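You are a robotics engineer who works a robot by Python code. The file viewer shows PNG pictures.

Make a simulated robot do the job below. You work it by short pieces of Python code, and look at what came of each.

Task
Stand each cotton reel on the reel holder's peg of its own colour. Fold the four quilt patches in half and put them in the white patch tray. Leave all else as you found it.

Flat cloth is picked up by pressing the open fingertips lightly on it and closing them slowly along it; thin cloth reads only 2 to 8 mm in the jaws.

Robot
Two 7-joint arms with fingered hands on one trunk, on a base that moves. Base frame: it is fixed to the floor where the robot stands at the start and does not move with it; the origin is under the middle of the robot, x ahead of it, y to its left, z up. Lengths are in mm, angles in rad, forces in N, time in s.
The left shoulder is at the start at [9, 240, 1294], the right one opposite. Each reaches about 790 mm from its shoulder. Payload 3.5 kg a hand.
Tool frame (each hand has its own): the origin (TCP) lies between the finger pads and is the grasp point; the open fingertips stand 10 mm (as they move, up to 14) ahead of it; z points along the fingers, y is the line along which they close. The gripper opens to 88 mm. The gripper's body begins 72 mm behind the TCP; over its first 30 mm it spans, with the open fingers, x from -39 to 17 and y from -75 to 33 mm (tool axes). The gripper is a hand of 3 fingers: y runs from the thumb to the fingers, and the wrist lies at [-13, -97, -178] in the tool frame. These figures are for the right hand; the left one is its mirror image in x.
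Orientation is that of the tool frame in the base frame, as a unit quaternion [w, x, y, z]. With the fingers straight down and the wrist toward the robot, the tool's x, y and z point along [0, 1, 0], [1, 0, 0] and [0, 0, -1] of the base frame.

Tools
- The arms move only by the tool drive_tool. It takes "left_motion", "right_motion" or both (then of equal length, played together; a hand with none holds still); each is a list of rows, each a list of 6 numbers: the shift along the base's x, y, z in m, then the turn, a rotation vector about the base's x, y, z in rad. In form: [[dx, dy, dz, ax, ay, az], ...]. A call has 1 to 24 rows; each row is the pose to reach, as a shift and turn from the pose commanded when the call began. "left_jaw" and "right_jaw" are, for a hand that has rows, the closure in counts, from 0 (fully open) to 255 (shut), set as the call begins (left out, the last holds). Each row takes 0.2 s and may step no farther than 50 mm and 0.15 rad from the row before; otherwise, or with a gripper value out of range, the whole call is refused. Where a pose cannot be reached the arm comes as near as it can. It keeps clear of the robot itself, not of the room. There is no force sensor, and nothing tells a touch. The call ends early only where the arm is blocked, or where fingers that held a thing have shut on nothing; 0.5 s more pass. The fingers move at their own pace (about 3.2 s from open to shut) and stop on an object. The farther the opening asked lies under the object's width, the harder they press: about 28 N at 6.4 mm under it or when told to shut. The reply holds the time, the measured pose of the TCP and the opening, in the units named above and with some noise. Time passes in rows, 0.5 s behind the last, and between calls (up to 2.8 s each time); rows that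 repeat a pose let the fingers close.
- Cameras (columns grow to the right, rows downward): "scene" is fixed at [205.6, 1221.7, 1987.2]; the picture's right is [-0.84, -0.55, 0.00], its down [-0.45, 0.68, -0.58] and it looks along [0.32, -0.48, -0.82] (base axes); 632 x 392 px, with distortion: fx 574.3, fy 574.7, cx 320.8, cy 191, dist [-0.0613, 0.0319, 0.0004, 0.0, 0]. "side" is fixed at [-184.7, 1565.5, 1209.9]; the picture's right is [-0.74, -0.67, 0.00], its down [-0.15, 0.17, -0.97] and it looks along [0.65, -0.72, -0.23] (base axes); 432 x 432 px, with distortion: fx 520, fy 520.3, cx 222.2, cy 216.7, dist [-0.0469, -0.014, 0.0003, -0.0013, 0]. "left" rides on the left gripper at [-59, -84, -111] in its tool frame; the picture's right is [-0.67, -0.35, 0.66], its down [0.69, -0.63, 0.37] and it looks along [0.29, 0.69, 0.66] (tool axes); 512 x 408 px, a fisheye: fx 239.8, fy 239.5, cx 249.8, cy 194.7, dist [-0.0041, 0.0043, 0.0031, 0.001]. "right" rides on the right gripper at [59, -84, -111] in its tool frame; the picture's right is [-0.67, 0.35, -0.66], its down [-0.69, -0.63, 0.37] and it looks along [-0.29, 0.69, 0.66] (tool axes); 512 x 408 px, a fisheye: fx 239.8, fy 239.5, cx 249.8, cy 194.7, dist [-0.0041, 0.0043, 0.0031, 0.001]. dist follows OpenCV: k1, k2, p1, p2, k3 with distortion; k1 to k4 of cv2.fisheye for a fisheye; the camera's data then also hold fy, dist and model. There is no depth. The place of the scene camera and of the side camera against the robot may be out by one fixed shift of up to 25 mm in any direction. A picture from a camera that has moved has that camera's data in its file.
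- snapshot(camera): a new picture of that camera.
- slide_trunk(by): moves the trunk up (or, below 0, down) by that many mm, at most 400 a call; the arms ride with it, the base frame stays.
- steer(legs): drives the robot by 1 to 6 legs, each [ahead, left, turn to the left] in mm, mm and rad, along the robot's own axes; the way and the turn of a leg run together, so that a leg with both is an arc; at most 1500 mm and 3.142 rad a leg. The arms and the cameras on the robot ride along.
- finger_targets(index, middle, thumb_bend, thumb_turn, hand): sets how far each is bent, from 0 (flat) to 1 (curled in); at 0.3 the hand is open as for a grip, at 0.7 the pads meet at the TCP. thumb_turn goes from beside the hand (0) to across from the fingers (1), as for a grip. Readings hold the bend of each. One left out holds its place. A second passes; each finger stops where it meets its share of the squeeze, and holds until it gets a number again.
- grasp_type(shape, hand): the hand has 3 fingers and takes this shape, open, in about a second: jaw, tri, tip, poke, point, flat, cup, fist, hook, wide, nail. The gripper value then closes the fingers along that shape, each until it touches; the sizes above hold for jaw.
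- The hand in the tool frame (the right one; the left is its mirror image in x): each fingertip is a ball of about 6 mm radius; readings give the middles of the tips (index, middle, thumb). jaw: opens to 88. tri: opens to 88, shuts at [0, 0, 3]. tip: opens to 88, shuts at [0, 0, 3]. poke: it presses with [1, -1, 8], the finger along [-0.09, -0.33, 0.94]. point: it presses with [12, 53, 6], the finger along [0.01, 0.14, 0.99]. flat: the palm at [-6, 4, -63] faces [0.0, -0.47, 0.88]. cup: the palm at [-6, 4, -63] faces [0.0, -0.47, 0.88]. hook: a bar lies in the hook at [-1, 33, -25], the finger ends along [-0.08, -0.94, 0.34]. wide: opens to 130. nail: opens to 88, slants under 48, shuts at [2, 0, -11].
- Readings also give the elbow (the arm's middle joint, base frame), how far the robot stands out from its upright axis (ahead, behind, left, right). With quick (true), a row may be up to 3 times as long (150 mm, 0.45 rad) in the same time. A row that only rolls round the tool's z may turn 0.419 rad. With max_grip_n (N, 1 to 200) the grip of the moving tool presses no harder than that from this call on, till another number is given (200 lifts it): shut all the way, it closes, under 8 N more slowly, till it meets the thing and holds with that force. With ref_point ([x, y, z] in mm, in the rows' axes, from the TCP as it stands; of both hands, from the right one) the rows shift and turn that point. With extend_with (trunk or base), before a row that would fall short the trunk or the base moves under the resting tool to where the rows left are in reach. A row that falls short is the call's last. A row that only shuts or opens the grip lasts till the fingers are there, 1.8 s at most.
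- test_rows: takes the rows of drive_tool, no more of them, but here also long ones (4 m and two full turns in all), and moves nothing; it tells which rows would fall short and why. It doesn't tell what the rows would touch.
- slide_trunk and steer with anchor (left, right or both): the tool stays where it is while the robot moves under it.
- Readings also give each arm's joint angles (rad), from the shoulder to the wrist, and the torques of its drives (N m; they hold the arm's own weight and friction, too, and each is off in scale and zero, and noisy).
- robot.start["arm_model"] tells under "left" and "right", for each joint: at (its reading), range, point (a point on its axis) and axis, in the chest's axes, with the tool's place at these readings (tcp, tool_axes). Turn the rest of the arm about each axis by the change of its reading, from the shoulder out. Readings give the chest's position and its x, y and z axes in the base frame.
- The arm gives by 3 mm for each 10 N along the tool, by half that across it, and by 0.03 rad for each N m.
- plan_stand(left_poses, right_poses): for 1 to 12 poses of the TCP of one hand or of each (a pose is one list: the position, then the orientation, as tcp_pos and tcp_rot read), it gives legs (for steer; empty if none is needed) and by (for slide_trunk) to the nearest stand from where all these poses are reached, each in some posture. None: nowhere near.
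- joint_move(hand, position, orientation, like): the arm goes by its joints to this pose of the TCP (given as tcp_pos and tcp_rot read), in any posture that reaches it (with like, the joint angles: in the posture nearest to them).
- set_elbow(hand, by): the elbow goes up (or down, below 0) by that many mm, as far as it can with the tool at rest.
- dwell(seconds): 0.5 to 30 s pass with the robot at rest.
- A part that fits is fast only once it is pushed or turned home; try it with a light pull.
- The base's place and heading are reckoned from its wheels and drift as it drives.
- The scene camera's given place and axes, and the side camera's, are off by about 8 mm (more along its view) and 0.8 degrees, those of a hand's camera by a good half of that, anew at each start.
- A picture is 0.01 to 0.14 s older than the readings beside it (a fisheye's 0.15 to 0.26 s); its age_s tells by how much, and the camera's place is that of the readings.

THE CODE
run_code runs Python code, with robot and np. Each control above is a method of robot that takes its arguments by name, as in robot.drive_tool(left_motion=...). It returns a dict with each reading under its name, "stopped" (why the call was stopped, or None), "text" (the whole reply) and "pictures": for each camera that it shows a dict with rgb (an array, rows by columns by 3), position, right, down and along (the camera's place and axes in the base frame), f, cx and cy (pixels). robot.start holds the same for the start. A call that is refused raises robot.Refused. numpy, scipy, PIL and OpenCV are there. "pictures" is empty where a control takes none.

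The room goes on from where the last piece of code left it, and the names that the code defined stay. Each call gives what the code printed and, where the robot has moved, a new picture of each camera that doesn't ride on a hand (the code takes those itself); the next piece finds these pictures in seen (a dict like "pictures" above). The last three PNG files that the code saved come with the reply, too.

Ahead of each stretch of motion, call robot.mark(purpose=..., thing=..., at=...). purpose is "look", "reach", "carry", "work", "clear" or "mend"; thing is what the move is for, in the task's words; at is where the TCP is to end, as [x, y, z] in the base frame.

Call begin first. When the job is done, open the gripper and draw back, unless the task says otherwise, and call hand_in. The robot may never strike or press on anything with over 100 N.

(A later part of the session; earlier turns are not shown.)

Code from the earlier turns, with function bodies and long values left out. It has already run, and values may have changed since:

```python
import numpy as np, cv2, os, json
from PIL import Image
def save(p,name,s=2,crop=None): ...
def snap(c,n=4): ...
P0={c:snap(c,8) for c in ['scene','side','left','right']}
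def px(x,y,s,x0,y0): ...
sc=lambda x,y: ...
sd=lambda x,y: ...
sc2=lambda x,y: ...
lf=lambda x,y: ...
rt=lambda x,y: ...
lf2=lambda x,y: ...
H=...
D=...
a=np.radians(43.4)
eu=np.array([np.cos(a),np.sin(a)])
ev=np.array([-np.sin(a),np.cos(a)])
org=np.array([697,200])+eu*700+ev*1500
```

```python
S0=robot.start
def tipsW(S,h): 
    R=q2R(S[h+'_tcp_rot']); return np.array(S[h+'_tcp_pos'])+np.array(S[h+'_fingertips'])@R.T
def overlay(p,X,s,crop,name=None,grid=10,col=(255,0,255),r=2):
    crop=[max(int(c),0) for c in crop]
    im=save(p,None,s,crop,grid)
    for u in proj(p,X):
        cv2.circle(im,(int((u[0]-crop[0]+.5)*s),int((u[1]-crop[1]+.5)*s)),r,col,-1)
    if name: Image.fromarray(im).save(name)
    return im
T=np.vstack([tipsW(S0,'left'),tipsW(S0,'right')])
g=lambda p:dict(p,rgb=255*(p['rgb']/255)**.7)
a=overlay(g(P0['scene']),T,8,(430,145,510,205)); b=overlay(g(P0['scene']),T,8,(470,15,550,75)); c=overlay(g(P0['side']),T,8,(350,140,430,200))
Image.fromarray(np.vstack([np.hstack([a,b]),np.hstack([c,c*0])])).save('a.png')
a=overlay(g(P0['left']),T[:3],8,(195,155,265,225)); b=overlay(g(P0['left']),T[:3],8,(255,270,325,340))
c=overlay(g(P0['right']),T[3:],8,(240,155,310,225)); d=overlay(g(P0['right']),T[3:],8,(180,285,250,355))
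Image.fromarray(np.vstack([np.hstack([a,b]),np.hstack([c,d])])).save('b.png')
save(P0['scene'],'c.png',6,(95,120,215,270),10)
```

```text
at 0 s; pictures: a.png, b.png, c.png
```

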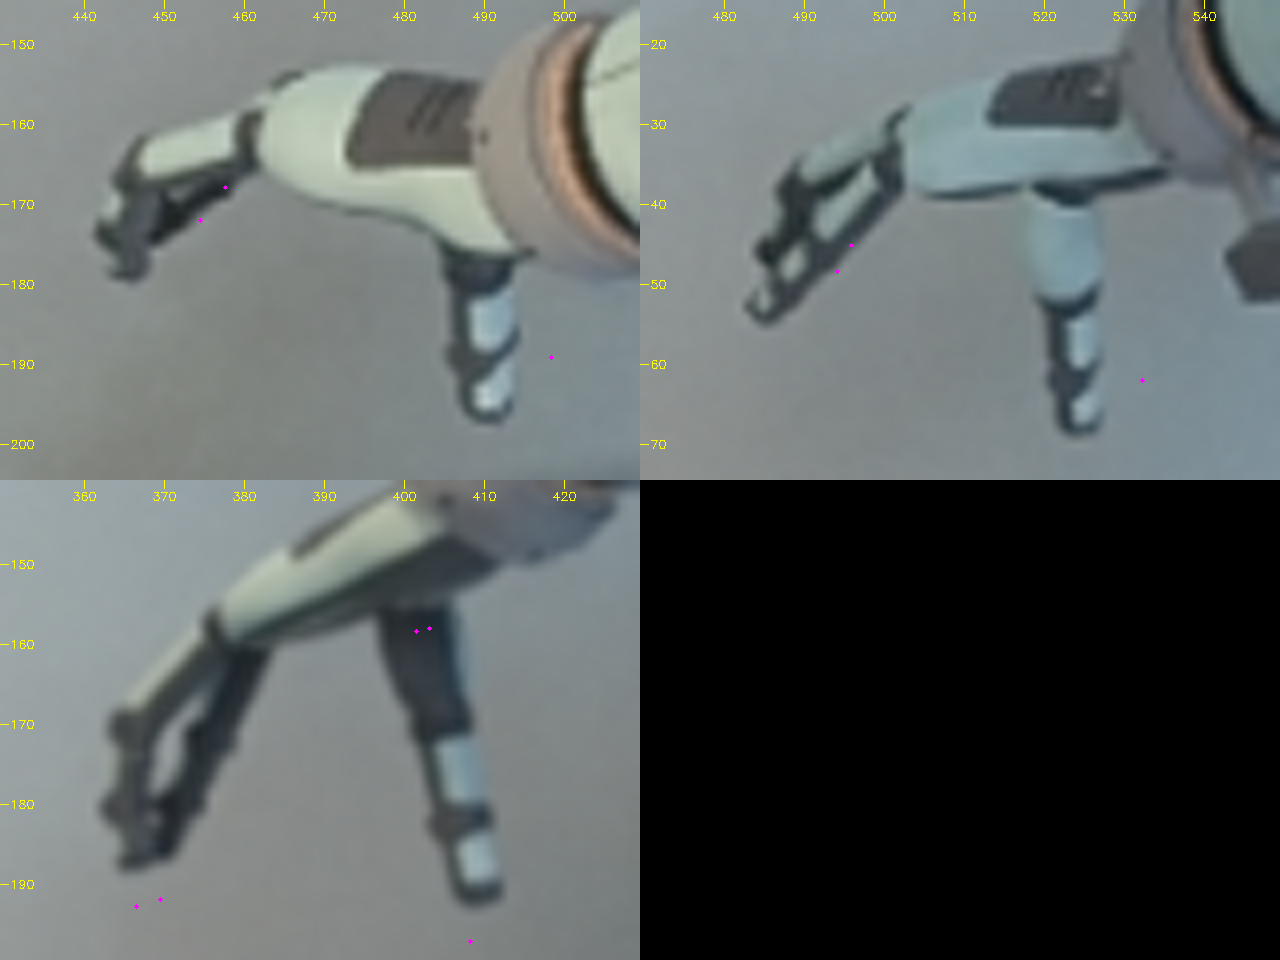

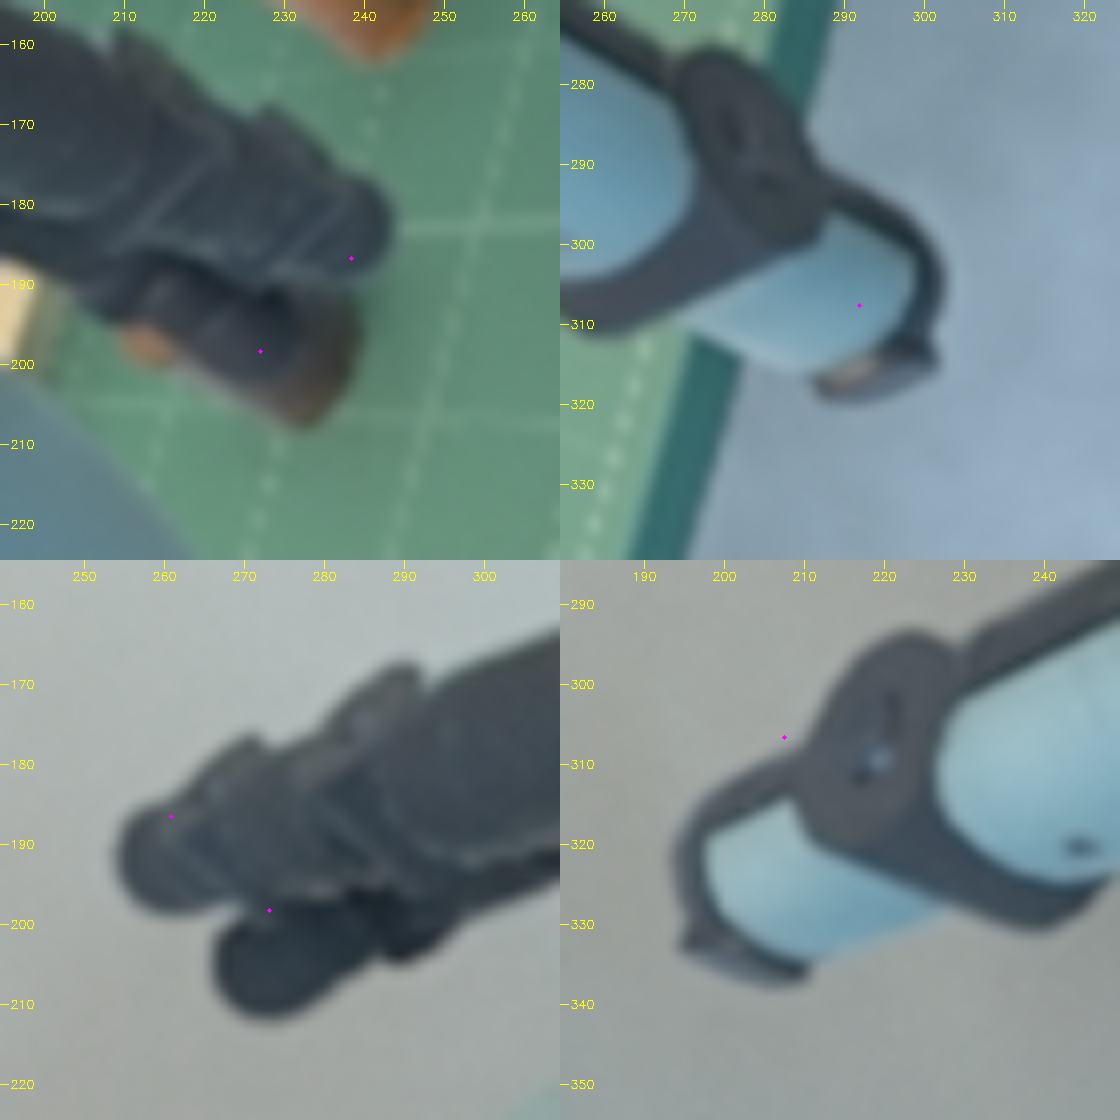

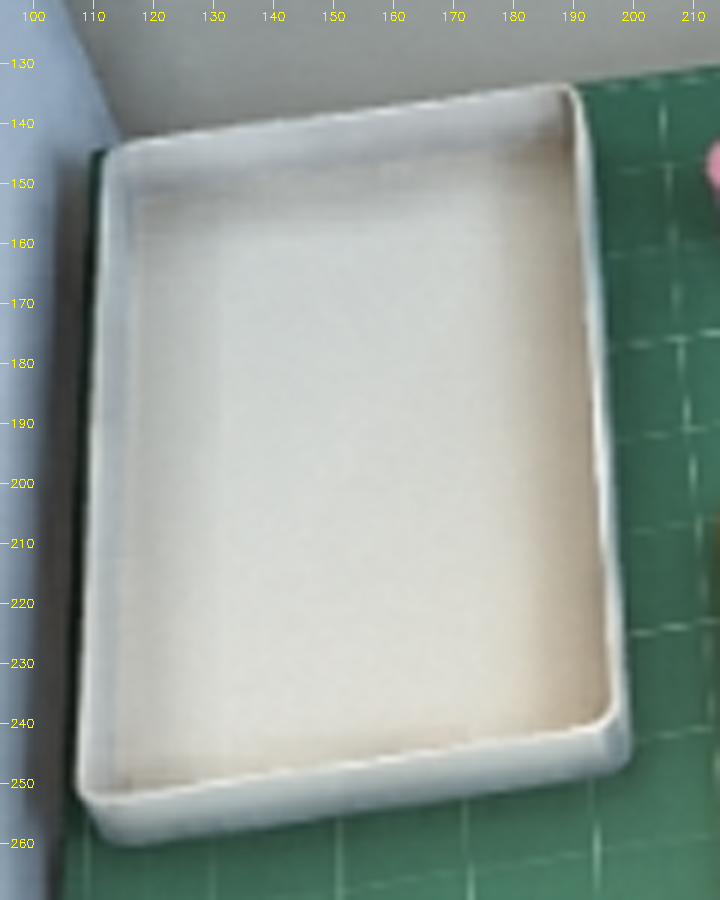

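```python
from scipy.optimize import least_squares
from scipy import ndimage as ndi
def corr(p,c):
    # c: shift in camera axes (mm), turn in camera axes (rad)
    R=camR(p); q=dict(p); q['position']=np.array(p['position'])+R.T@c[:3]
    R2=Rot.from_rotvec(c[3:]).as_matrix().T@R
    q['right'],q['down'],q['along']=R2; return q
COL=['red','green','purple','blue','black','pink','yellow','white','orange','brown']
PEG={'blue':(0,0),'green':(0,1),'yellow':(0,2),'orange':(0,3),'red':(0,4),'black':(1,0),'white':(1,1),'brown':(1,2),'pink':(1,3),'purple':(1,4)}
obs=[]
for k,o in H.items():
    for c,uv in o.items(): obs.append((c,('reel',k) if k!='corner' else ('corner',),uv,.3 if k!='corner' else .8))
for k,xy in dict(black=(224,183),blue=(394,158),white=(239,313),green=(414,286),brown=(255,451),yellow=(435,423),pink=(272,598),orange=(459,569),purple=(292,757),red=(484,724)).items(): obs.append(('scene',('disc',k),sc2(*xy),.25))
for k,xy in dict(black=(294,318),blue=(485,318),white=(280,371),green=(482,370),brown=(265,430),yellow=(478,430),pink=(248,497),orange=(475,496),purple=(229,572),red=(472,571)).items(): obs.append(('side',('disc',k),sd(*xy),.25))
for k,xy in dict(purple=(366,302),red=(441,364)).items(): obs.append(('left',('disc',k),lf2(*xy),.3))
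for k,xy in dict(black=(293,230),blue=(486,232),purple=(225,467),red=(469,462)).items(): obs.append(('side',('peg',k),sd(*xy),.5))
for k,xy in dict(purple=(283,287),pink=(326,131)).items(): obs.append(('left',('peg',k),lf2(*xy),.7))
tips=[('left',0,(236.5,183),.7),('left',1,(225,195),1),('left',2,(291,305),1.5),('right',3,(260.6,191.7),.6),('right',4,(273,204.8),.6),('right',5,(205,324),1.5),
('scene',0,(447.5,172),1.5),('scene',1,(445.3,176.5),1),('scene',2,(490,194),.7),('scene',3,(485,52.5),.8),('scene',5,(524.2,66.3),.7),
('side',0,(369,184),.8),('side',1,(366.3,185.6),.7),('side',2,(409,189.5),.7)]
for c,i,uv,s in tips: obs.append((c,('tip',i),uv,s))
def unpack(x):
    d={}; d['scene'],d['side'],d['left'],d['right']=x[0:6],x[6:12],x[12:18],x[18:24]; d['shift']=x[24:27]
    d['tab']=x[27:31]; d['rh']=x[31]; d['hold']=x[32:39]; d['reel']=dict(zip(COL,x[39:59].reshape(10,2))); return d
def T2W(tab,U):
    U=np.array(U,float); c,s=np.cos(tab[3]),np.sin(tab[3]); return U@np.array([[c,s,0],[-s,c,0],[0,0,1]])+tab[:3]
def pt(d,k):
    if k[0]=='tip': return T[k[1]]
    if k[0]=='corner': U=[0,0,0]
    if k[0]=='reel': U=[*d['reel'][k[1]],d['rh']]
    if k[0] in('disc','peg'):
        u,v,an,z,pu,pv,ph=d['hold']; i,j=PEG[k[1]]
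        U=[u+i*pu*np.cos(an)-j*pv*np.sin(an),v+i*pu*np.sin(an)+j*pv*np.cos(an),z+(ph if k[0]=='peg' else 0)]
    return T2W(d['tab'],U)
def cams(d):
    C={c:corr(P0[c],d[c]) for c in P0}
    for c in ['scene','side']: C[c]['position']=C[c]['position']+d['shift']
    return C
def res(x):
    d=unpack(x); C=cams(d); r=[]
    for c,k,uv,s in obs: r+=list((proj(C[c],pt(d,k))[0]-uv)/s)
    for c in ['scene','side']: r+=list(d[c]/[5,5,9,.009,.009,.009])
    for c in ['left','right']: r+=list(d[c]/[3,3,5,.005,.005,.005])
    r+=list(d['shift']/12); r+=[d['hold'][2]/.003,(d['hold'][3]-12)/1]
    return np.array(r)
x0=np.zeros(59); x0[27:31]=[697,180,795,np.radians(43.4)]; x0[31]=50; x0[32:39]=[310,300,0,12,85,75,40]; x0[39:]=200
s=least_squares(res,x0,x_scale='jac'); d=unpack(s.x); print(s.cost,len(s.fun))
np.set_printoptions(precision=3)
cov=np.linalg.inv(s.jac.T@s.jac); sg=unpack(np.sqrt(np.diag(cov)))
for k in d: print(k,d[k],sg[k] if k!='reel' else '')
C0=cams(d); d0=d
for c,k,uv,s_ in obs:
    e=proj(C0[c],pt(d,k))[0]-uv
    if np.abs(e).max()>1.5*s_: print(c,k,e)
tab=d['tab']
def W2T(X,tab_=None):
    t=tab if tab_ is None else tab_
    c,s=np.cos(t[3]),np.sin(t[3]); return (np.array(X,float)-t[:3])@np.array([[c,s,0],[-s,c,0],[0,0,1]]).T
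print('robot in table frame',W2T([0,0,0]),np.degrees(-tab[3]))
def torth(p,U0,U1,V0,V1,z=0,mmpp=1.0,name=None,grid=50,t=None):
    t=tab if t is None else t
    eu=np.array([np.cos(t[3]),np.sin(t[3])]); ev=np.array([-eu[1],eu[0]])
    im=ortho(p,t[2]+z,t[:2]+eu*U1+ev*V1,-ev,-eu,int((V1-V0)/mmpp),int((U1-U0)/mmpp),mmpp).copy()
    if grid:
        for v in range(int(np.ceil(V0/grid))*grid,int(V1),grid):
            x=int((V1-v)/mmpp); cv2.line(im,(x,0),(x,8),(255,255,0),1); cv2.putText(im,str(v),(x-14,20),0,.4,(255,255,0),1)
        for u in range(int(np.ceil(U0/grid))*grid,int(U1),grid):
            y=int((U1-u)/mmpp); cv2.line(im,(0,y),(8,y),(255,255,0),1); cv2.putText(im,str(u),(10,y+4),0,.4,(255,255,0),1)
    if name: Image.fromarray(im).save(name)
    return im
torth(C0['scene'],-100,800,-100,900,0,.8,'a.png'); torth(C0['left'],-100,800,-100,1500,0,1,'b.png');torth(C0['side'],-100,800,-100,1500,0,1,'c.png');
```

```text
30.37393668193287 193
scene [ 1.932 -0.96   3.326  0.01   0.009  0.002] [3.909 4.41  5.622 0.003 0.003 0.002]
side [-0.481  1.659  0.068 -0.005 -0.006 -0.003] [3.828 4.219 6.212 0.002 0.003 0.002]
left [ 0.54   1.072  2.079 -0.01   0.004 -0.005] [0.542 0.606 1.042 0.002 0.002 0.002]
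right [-0.053 -4.419  9.208 -0.     0.005  0.   ] [0.601 0.573 1.209 0.003 0.003 0.002]
shift [ -4.298  -9.332 -10.978] [5.205 5.424 4.918]
tab [704.725 176.112 783.933   0.755] [2.283 1.591 1.478 0.004]
rh 46.11270921966437 0.9901374405015756
hold [317.444 301.733   0.     13.28   83.901  75.082  39.807] [2.016 2.156 0.003 0.892 0.461 0.333 0.619]
reel {'red': array([53.631, 39.646]), 'green': array([ 97.774, 121.45 ]), 'purple': array([ 58.029, 202.771]), 'blue': array([217.498,  43.283]), 'black': array([325.281,  53.845]), 'pink': array([416.053, 100.292]), 'yellow': array([340.398, 164.955]), 'white': array([266.158, 180.786]), 'orange': array([164.983, 232.07 ]), 'brown': array([156.301, 339.503])} 
scene ('reel', 'black') [0.097 0.481]
right ('reel', 'black') [ 0.551 -0.166]
side ('corner',) [ 0.728 -1.433]
robot in table frame [-634.068  354.416 -783.933] -43.23427631828595
at 0 s; pictures: a.png, b.png, c.png
```

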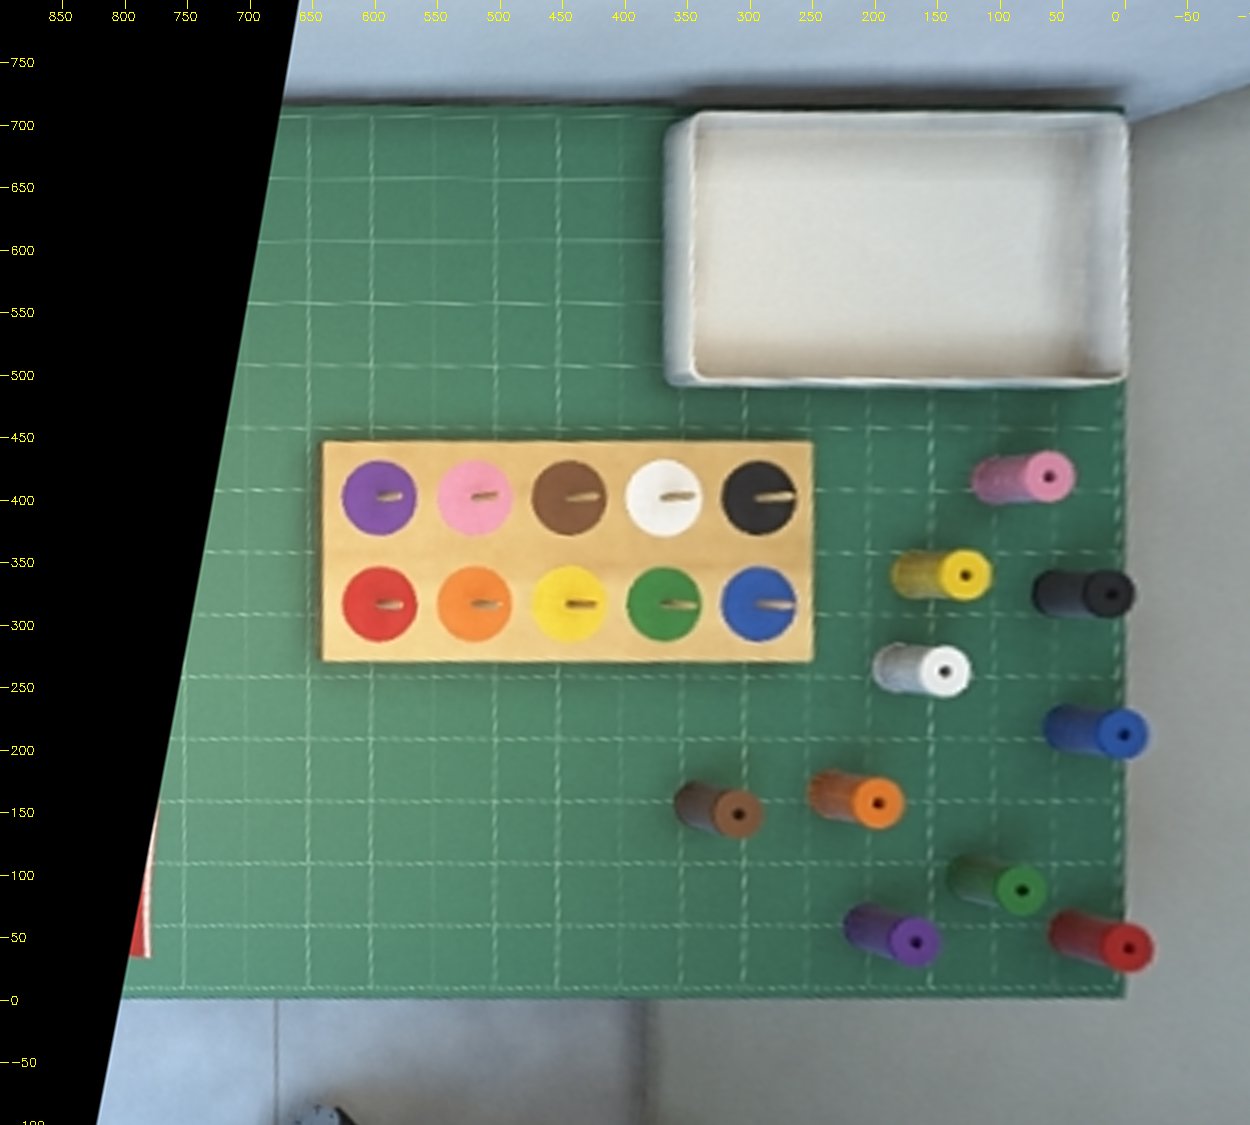

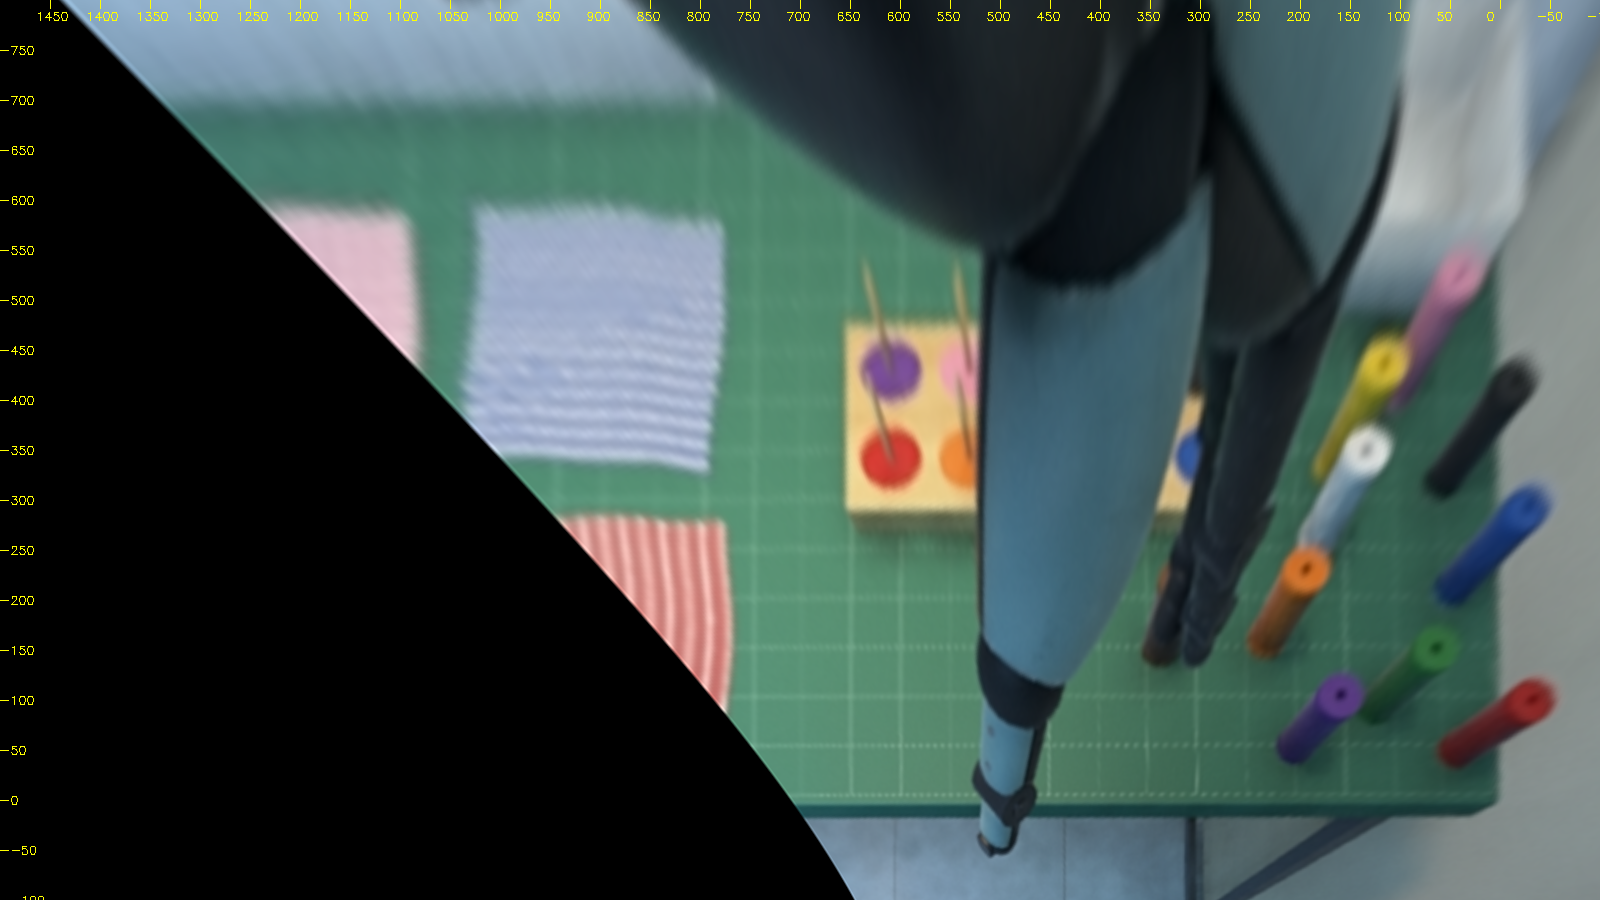

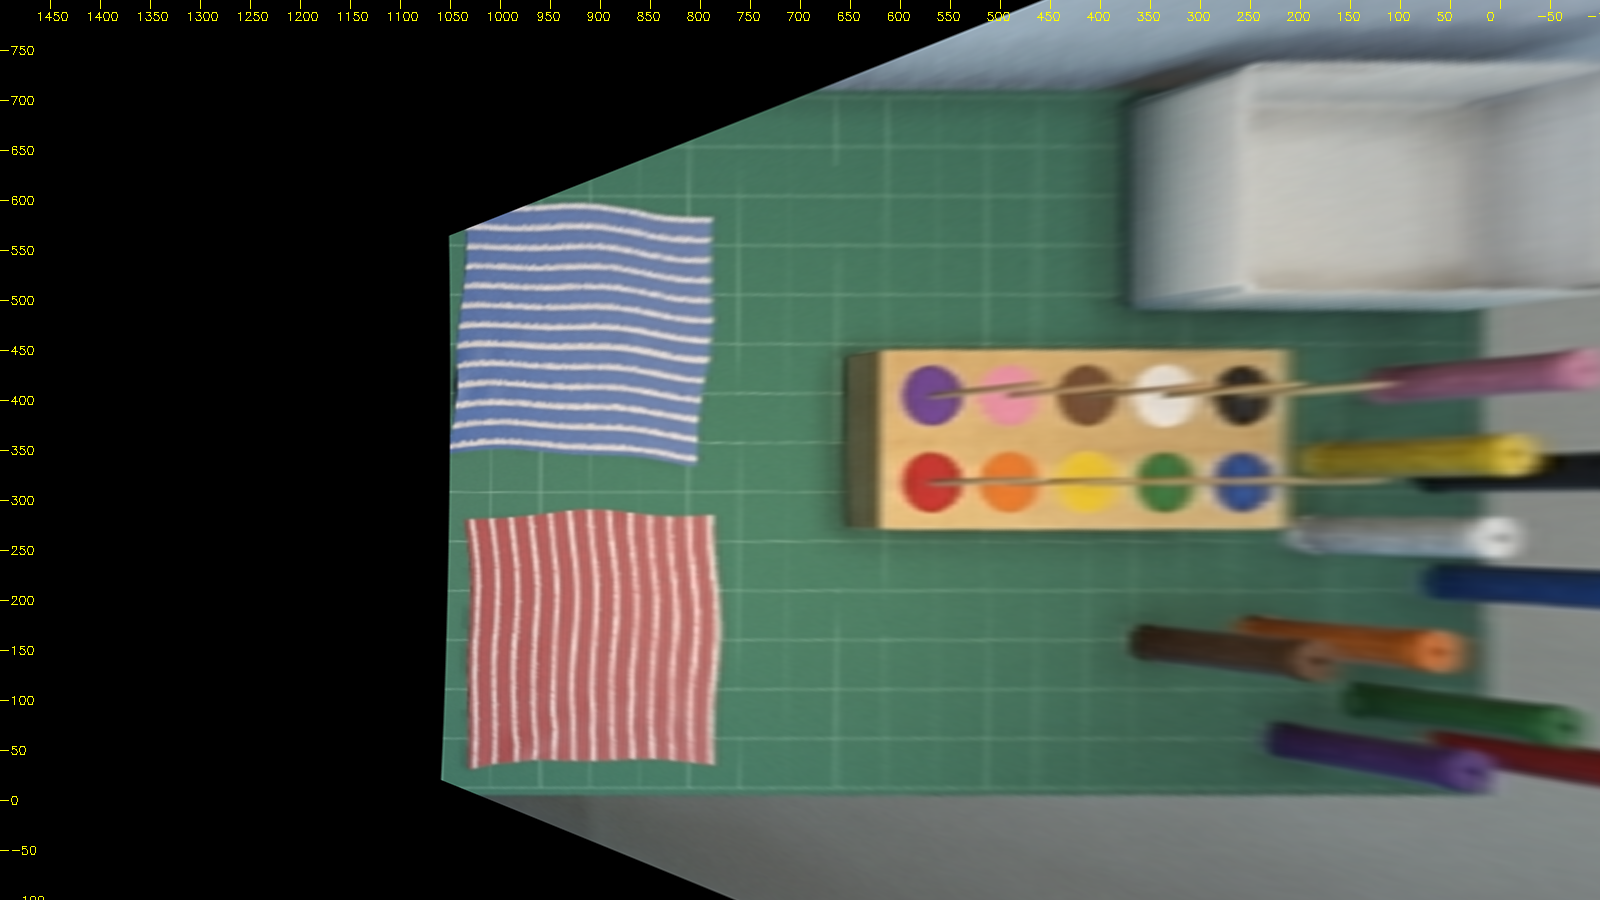

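```python
np.set_printoptions(precision=1)
save(g(P0['scene']),'a.png',4,(380,0,632,392),20)
print('wall-floor scene',W2T(onz(C0['scene'],[[410,224],[470,214],[500,208]],0)))
print('wall-floor left',W2T(onz(C0['left'],[[400,173],[450,172],[500,170]],0)))
print('wall-floor right',W2T(onz(C0['right'],[[124,200],[128,260],[140,335]],0)))
print('leg foot',W2T(onz(C0['left'],[[381,197]],0)),W2T(onz(C0['right'],[[101,212]],0)))
print('leg top',W2T(tri([(C0['left'],[325,100]),(C0['right'],[148,120])])[0]))
# wall corner line
for uv in [[56,0],[85,73],[113,140]]:
    r=ray(C0['scene'],uv)[0]; o=C0['scene']['position']
    print([W2T(onz(C0['scene'],uv,z))[0] for z in (800,1000,1200)])
for uv in [[74,0],[79,100],[84,200]]:
    print('side',[W2T(C0['side']['position']+ray(C0['side'],uv)[0]*t) for t in (1700,1800)])
torth(C0['scene'],-1100,100,-200,900,-700,1.2,'b.png',100)
qd=[0,.7071,.7071,0]
for x in [500,600,700,800,900,1000]:
    print(x,robot.plan_stand(right_poses=[[x,-200,820]+qd]))
```

```text
wall-floor scene [[-258.5  -71.6 -783.9]
 [-517.6  -74.4 -783.9]
 [-652.3  -80.5 -783.9]]
wall-floor left [[ -40.4  -87.4 -783.9]
 [-294.2  -85.6 -783.9]
 [-549.6  -91.1 -783.9]]
wall-floor right [[ 109.3  -86.2 -783.9]
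 [-189.4  -84.1 -783.9]
 [-545.4  -80.1 -783.9]]
leg foot [[  50.9   36.2 -783.9]] [[  41.3   35.2 -783.9]]
leg top [ 34.   43.3 -81.2]
[array([ 914.6, -671.4,   16.1]), array([ 816.8, -370.1,  216.1]), array([719.1, -68.8, 416.1])]
[array([ 794. , -284.6,   16.1]), array([716.8, -49.2, 216.1]), array([639.6, 186.3, 416.1])]
[array([702.2,   0.3,  16.1]), array([640.6, 187.2, 216.1]), array([579. , 374.1, 416.1])]
side [array([705.4, -10. , 679.9]), array([ 729.5, -105.8,  695.6])]
side [array([711.2, -30.1, 389.7]), array([ 735.7, -127. ,  388.3])]
side [array([705.5,   2.3,  80.3]), array([729.7, -92.7,  60.8])]
500 {'stopped': None, 'text': 'legs: []\nby: -100.0', 'legs': [], 'by': -100.0, 'pictures': {}}
600 {'stopped': None, 'text': 'legs: []\nby: -200.0', 'legs': [], 'by': -200.0, 'pictures': {}}
700 {'stopped': None, 'text': 'legs: []\nby: -300.0', 'legs': [], 'by': -300.0, 'pictures': {}}
800 {'stopped': None, 'text': 'legs: [[150.0, 0.0, 0.0]]\nby: -200.0', 'legs': [[150.0, 0.0, 0.0]], 'by': -200.0, 'pictures': {}}
900 {'stopped': None, 'text': 'legs: [[225.0, 75.0, 0.0]]\nby: -300.0', 'legs': [[225.0, 75.0, 0.0]], 'by': -300.0, 'pictures': {}}
1000 {'stopped': None, 'text': 'legs: [[225.0, 0.0, 0.0], [0.0, 0.0, 0.524]]\nby: -300.0', 'legs': [[225.0, 0.0, 0.0], [0.0, 0.0, 0.524]], 'by': -300.0, 'pictures': {}}
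at 0 s; pictures: scene, side, a.png, b.png
```

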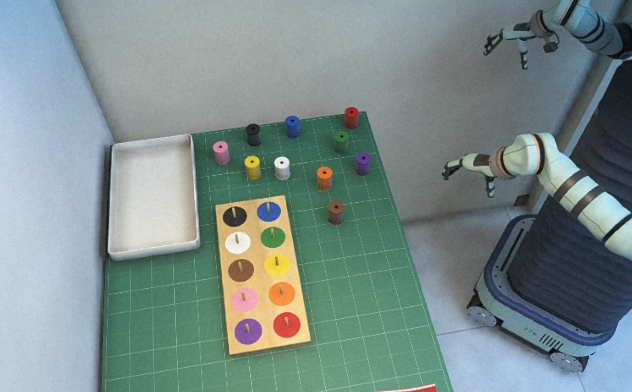

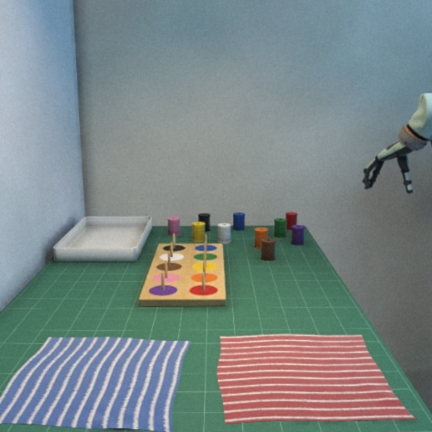

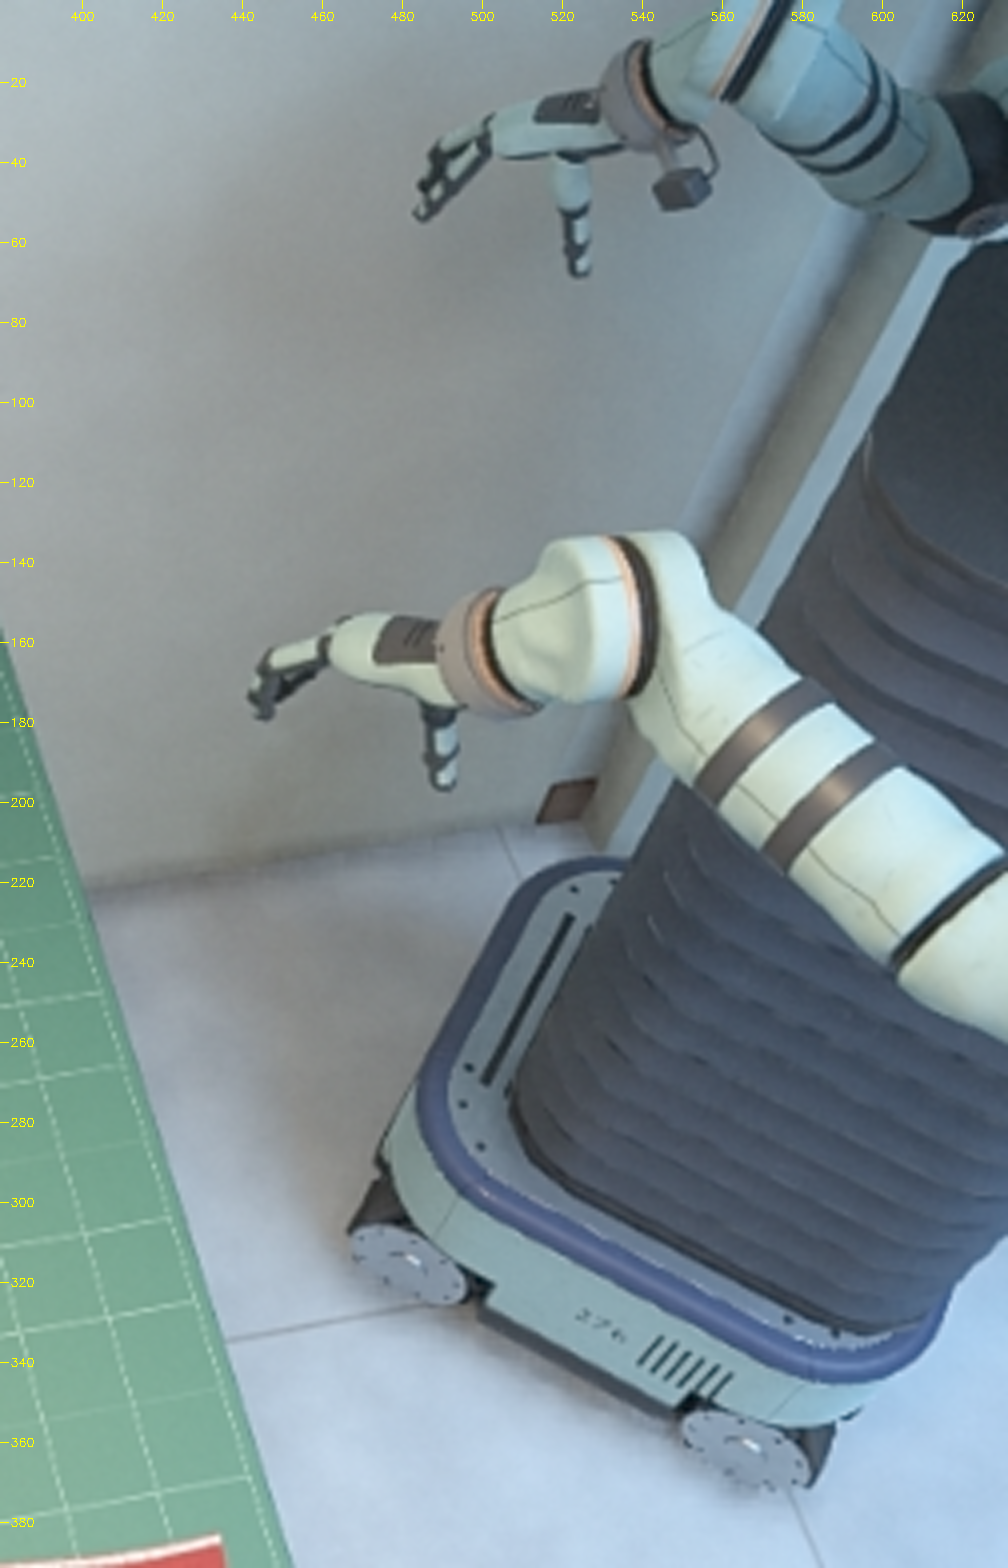

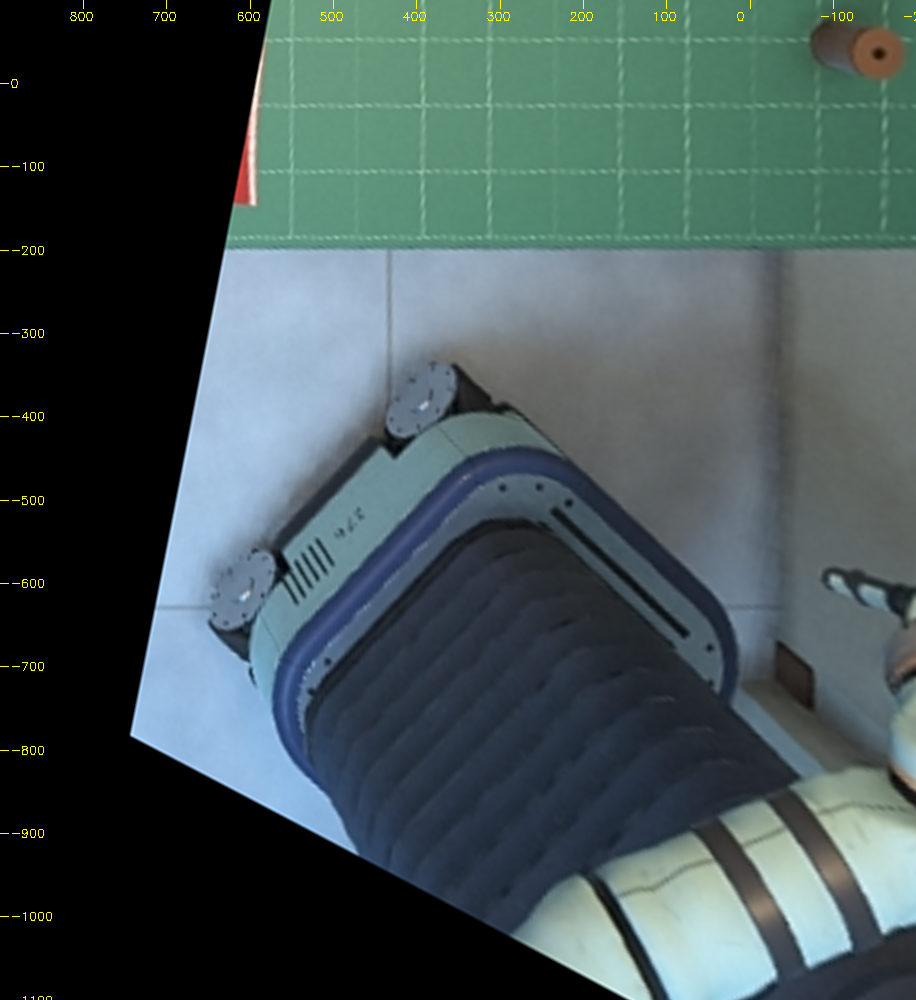

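```python
AM=robot.start['arm_model']
def fk(h,q):
    m=AM[h]; R=np.eye(3); t=np.zeros(3); pts=[]; ax=[]
    for i in range(7):
        p=np.array(m['point'][i]); a=np.array(m['axis'][i]); a=a/np.linalg.norm(a)
        pts.append(R@p+t); ax.append(R@a)
        Ri=Rot.from_rotvec(a*(q[i]-m['at'][i])).as_matrix()
        t=R@(p-Ri@p)+t; R=R@Ri
    return R@np.array(m['tcp'])+t, R@np.array(m['tool_axes']).T, np.array(pts), np.array(ax)
for h in ['left','right']:
    p,R,pts,ax=fk(h,[0,0,0,0,0,0,0]); print(h,p,'\n',R.round(2),'\n',pts,'\n',np.array2string(ax,precision=2))
Rd=np.array([[0,1,0],[1,0,0],[0,0,-1.]]).T
def Rtool(yaw=0,tilt=0,roll=0):
    # yaw: heading of the thumb->fingers line (rad, base), tilt: fingers lean forward along that heading
    return Rot.from_rotvec([0,0,yaw]).as_matrix()@Rot.from_rotvec([roll,0,0]).as_matrix()@Rot.from_rotvec([0,-tilt,0]).as_matrix()@Rd
for tilt in [0,20,40,55]:
    out=[]
    for x in range(680,960,20):
        r=robot.plan_stand(right_poses=[[x,-230,820]+R2q(Rtool(0,np.radians(tilt)))])
        if r['legs']==[]: out.append((x,r['by']))
    print(tilt,out)
```

```text
left [   9.9  226.7 -785.7] 
 [[-0.   0.8 -0.6]
 [ 1.   0.   0. ]
 [ 0.  -0.6 -0.8]] 
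 [[  38.8  170.6    1.5]
 [  38.8  238.1    1.6]
 [  39.   238.2  -88.7]
 [  68.   238.6 -299.5]
 [  39.2  238.8 -390.9]
 [  39.4  239.1 -585.4]
 [  39.5  239.2 -640.4]] 
 [[ 0.   -0.95 -0.3 ]
 [ 1.    0.    0.  ]
 [-0.   -0.    1.  ]
 [ 0.   -1.   -0.  ]
 [-0.   -0.    1.  ]
 [-0.   -0.87  0.5 ]
 [-0.   -0.    1.  ]]
right [   9.6 -228.8 -786.6] 
 [[-0.   0.8 -0.6]
 [ 1.   0.   0. ]
 [ 0.  -0.6 -0.8]] 
 [[  38.8 -175.4    0.8]
 [  38.9 -242.8    0.7]
 [  38.9 -242.6  -89.6]
 [  67.9 -242.2 -300.4]
 [  39.1 -242.1 -392. ]
 [  39.2 -241.7 -586.3]
 [  39.2 -241.7 -641.3]] 
 [[-0.   -0.96  0.29]
 [-1.   -0.   -0.  ]
 [ 0.    0.   -1.  ]
 [ 0.   -1.   -0.  ]
 [ 0.    0.   -1.  ]
 [ 0.   -0.87 -0.5 ]
 [ 0.    0.   -1.  ]]
0 [(680, -300.0), (700, -300.0)]
20 [(680, -200.0), (700, -300.0), (720, -300.0), (740, -300.0)]
40 [(680, -200.0), (700, -200.0), (720, -300.0), (740, -300.0), (760, -300.0), (780, -300.0)]
55 [(680, -200.0), (700, -200.0), (720, -300.0), (740, -300.0), (760, -300.0), (780, -300.0), (800, -300.0)]
at 0 s; pictures: scene, side
```

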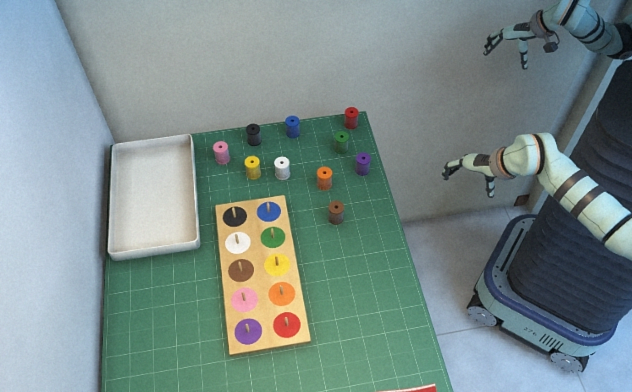

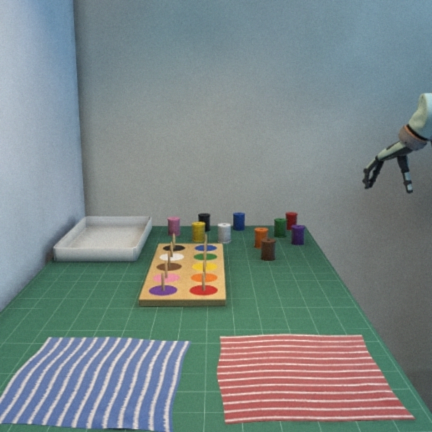

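```python
def rrect(xf,xb,b,r,z,n=12):
    P=[]
    for cx,cy,a0 in [(xf-r,b-r,0),(-xb+r,b-r,90),(-xb+r,-b+r,180),(xf-r,-b+r,270)]:
        for a in np.radians(np.linspace(a0,a0+90,n)): P.append([cx+r*np.cos(a),cy+r*np.sin(a),z])
    P=np.array(P+[P[0]]); return np.vstack([np.linspace(P[i],P[i+1],6) for i in range(len(P)-1)])
def draw(p,curves,s,crop,name=None,grid=0,gam=.7):
    crop=[max(int(c),0) for c in crop]
    im=save(dict(p,rgb=255*(np.clip(p['rgb'],0,255)/255)**gam),None,s,crop,grid)
    cols=[(255,0,255),(0,255,255),(255,255,0),(255,0,0),(0,255,0)]
    for i,X in enumerate(curves):
        u=(proj(p,X)-crop[:2]+.5)*s-.5
        u=np.clip(u,-5000,5000)
        if len(u)==1: cv2.circle(im,tuple((u[0]*16).astype(int)),24,cols[i%5],-1,cv2.LINE_AA,4)
        else: cv2.polylines(im,[(u*16).astype(np.int32)],False,cols[i%5],1,cv2.LINE_AA,4)
    if name: Image.fromarray(im).save(name)
    return im
cv=[rrect(230,230,230,80,190),rrect(160,190,170,60,210),rrect(160,190,170,60,500),rrect(160,190,170,60,780)]
draw(C0['scene'],cv,3,(420,0,632,392),'a.png',gam=.55)
draw(C0['right'],cv,4,(0,260,200,408),'b.png',gam=.55)
draw(C0['left'],cv,4,(400,170,512,360),'c.png',gam=.55);
for q4 in [2.0,2.2,2.4,2.513]:
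    p,R,pts,ax=fk('right',[0,0,0,q4,0,0,0]); print(q4,np.linalg.norm(pts[5]-pts[1]))
print(robot.test_rows(right_motion=[[0.2,-0.2,-0.1,0,0,0],[0.4,-0.27,-0.2,0,0,0]])['text'])
```

```text
2.0 365.9692816098876
2.2 318.00811867917713
2.4 266.89514770328765
2.513 236.82100044755873
right hand would fall short: row 2 (row 2: the arm is stretched; short by 151.0 mm and 0.0 rad; the last pose is in reach with the trunk moved by -350.0 mm; with extend_with the robot looks for a place from which the rows are in reach)
right fingertips at the last pose, as now bent (base frame): [[851.0, -223.0, 827.0], [852.0, -237.0, 826.0], [752.0, -228.0, 828.0]]
at 0 s; pictures: scene, side, a.png, b.png, c.png
```

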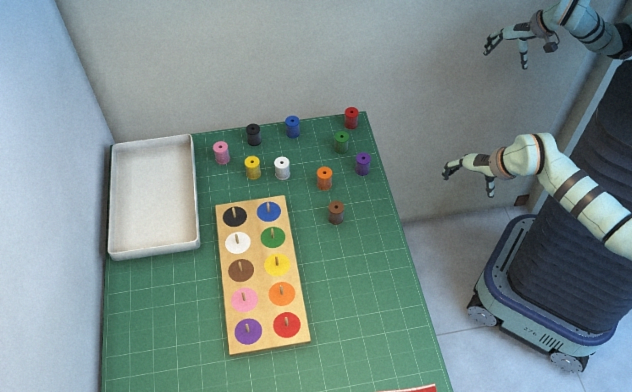

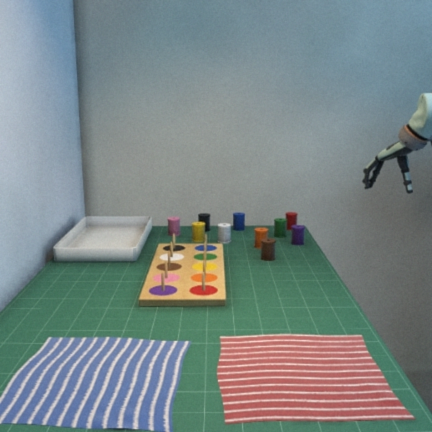

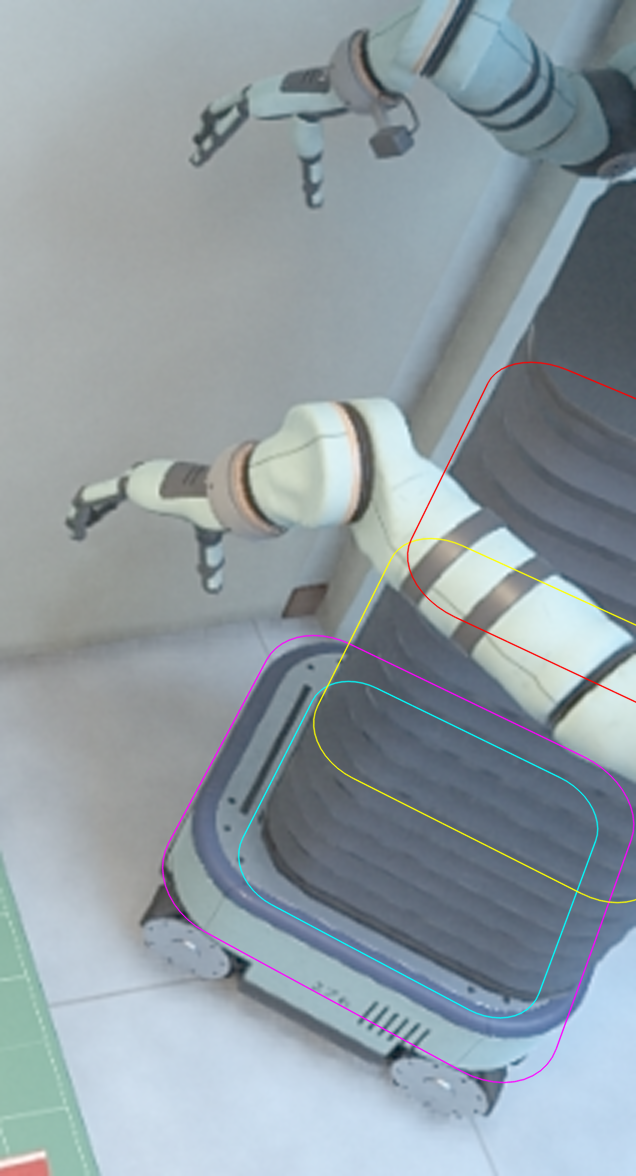

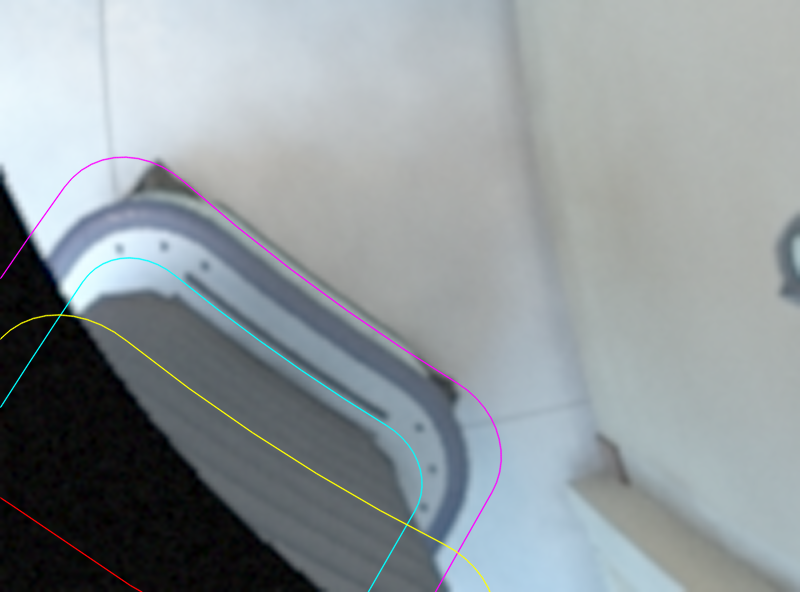

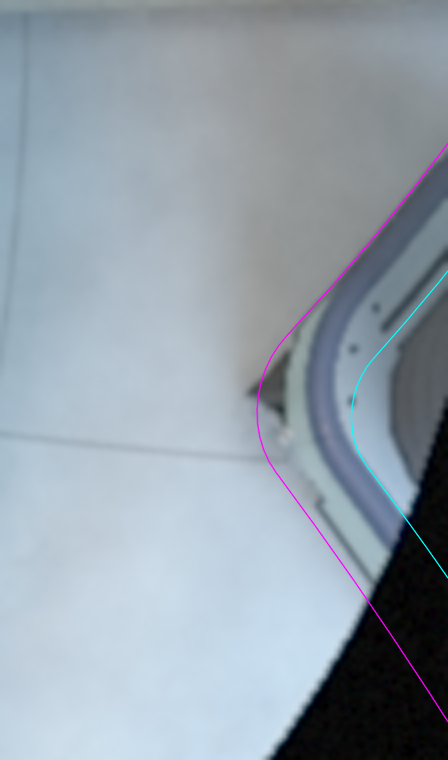

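```python
import re
p0=np.array(S0['right_tcp_pos']); R0=q2R(S0['right_tcp_rot'])
def probe(p,R):
    row=list((np.array(p)-p0)/1000)+list(Rot.from_matrix(R@R0.T).as_rotvec())
    t=robot.test_rows(right_motion=[row])['text']
    m=re.search(r'trunk moved by (-?[\d.]+)',t)
    return float(m.group(1)) if m else ('ok' if 'fall short' not in t else 'x'), t
for z in [800,900,1000]:
  for tilt in [0,30]:
    print(z,tilt,[(x,probe([x,-230,z],Rtool(0,np.radians(tilt)))[0]) for x in range(620,1000,20)])
print(probe([900,-230,800],Rtool(0,0))[1])
```

```text
800 0 [(620, 'ok'), (640, -100.0), (660, -150.0), (680, -150.0), (700, -200.0), (720, -200.0), (740, -250.0), (760, -250.0), (780, -300.0), (800, -350.0), (820, -300.0), (840, -350.0), (860, -350.0), (880, -300.0), (900, -300.0), (920, -300.0), (940, -300.0), (960, -300.0), (980, -300.0)]
800 30 [(620, 'ok'), (640, 'ok'), (660, -100.0), (680, -100.0), (700, -150.0), (720, -150.0), (740, -150.0), (760, -200.0), (780, -200.0), (800, -250.0), (820, -250.0), (840, -300.0), (860, -300.0), (880, -350.0), (900, -350.0), (920, -350.0), (940, -350.0), (960, -300.0), (980, -300.0)]
900 0 [(620, 'ok'), (640, 'ok'), (660, 'ok'), (680, 'ok'), (700, -150.0), (720, -200.0), (740, -200.0), (760, -250.0), (780, -300.0), (800, -250.0), (820, -300.0), (840, -350.0), (860, -300.0), (880, -300.0), (900, -150.0), (920, -300.0), (940, -300.0), (960, -300.0), (980, -300.0)]
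900 30 [(620, 'ok'), (640, 'ok'), (660, 'ok'), (680, 'ok'), (700, 'ok'), (720, 'ok'), (740, -100.0), (760, -150.0), (780, -150.0), (800, -200.0), (820, -250.0), (840, -250.0), (860, -300.0), (880, -350.0), (900, -300.0), (920, -350.0), (940, -300.0), (960, -300.0), (980, -150.0)]
1000 0 [(620, 'ok'), (640, 'ok'), (660, 'ok'), (680, 'ok'), (700, 'ok'), (720, -150.0), (740, -100.0), (760, -150.0), (780, -200.0), (800, -300.0), (820, -150.0), (840, -300.0), (860, 'x'), (880, -150.0), (900, -150.0), (920, -150.0), (940, -300.0), (960, 'x'), (980, -150.0)]
1000 30 [(620, 'ok'), (640, 'ok'), (660, 'ok'), (680, 'ok'), (700, 'ok'), (720, 'ok'), (740, 'ok'), (760, 'ok'), (780, -150.0), (800, -200.0), (820, -200.0), (840, -250.0), (860, -200.0), (880, -250.0), (900, -350.0), (920, -300.0), (940, -300.0), (960, -150.0), (980, -150.0)]
right hand would fall short: row 1 (row 1: the arm is stretched; short by 285.0 mm and 0.0 rad; no clear posture reaches the last pose from here; it does with the base 200.0 mm ahead and 0.0 to the left and the trunk moved by -300.0; with extend_with the robot looks for a place from which the rows are in reach)
right fingertips at the last pose, as now bent (base frame): [[948.0, -226.0, 799.0], [949.0, -240.0, 798.0], [849.0, -231.0, 800.0]]
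at 0 s; pictures: scene, side
```

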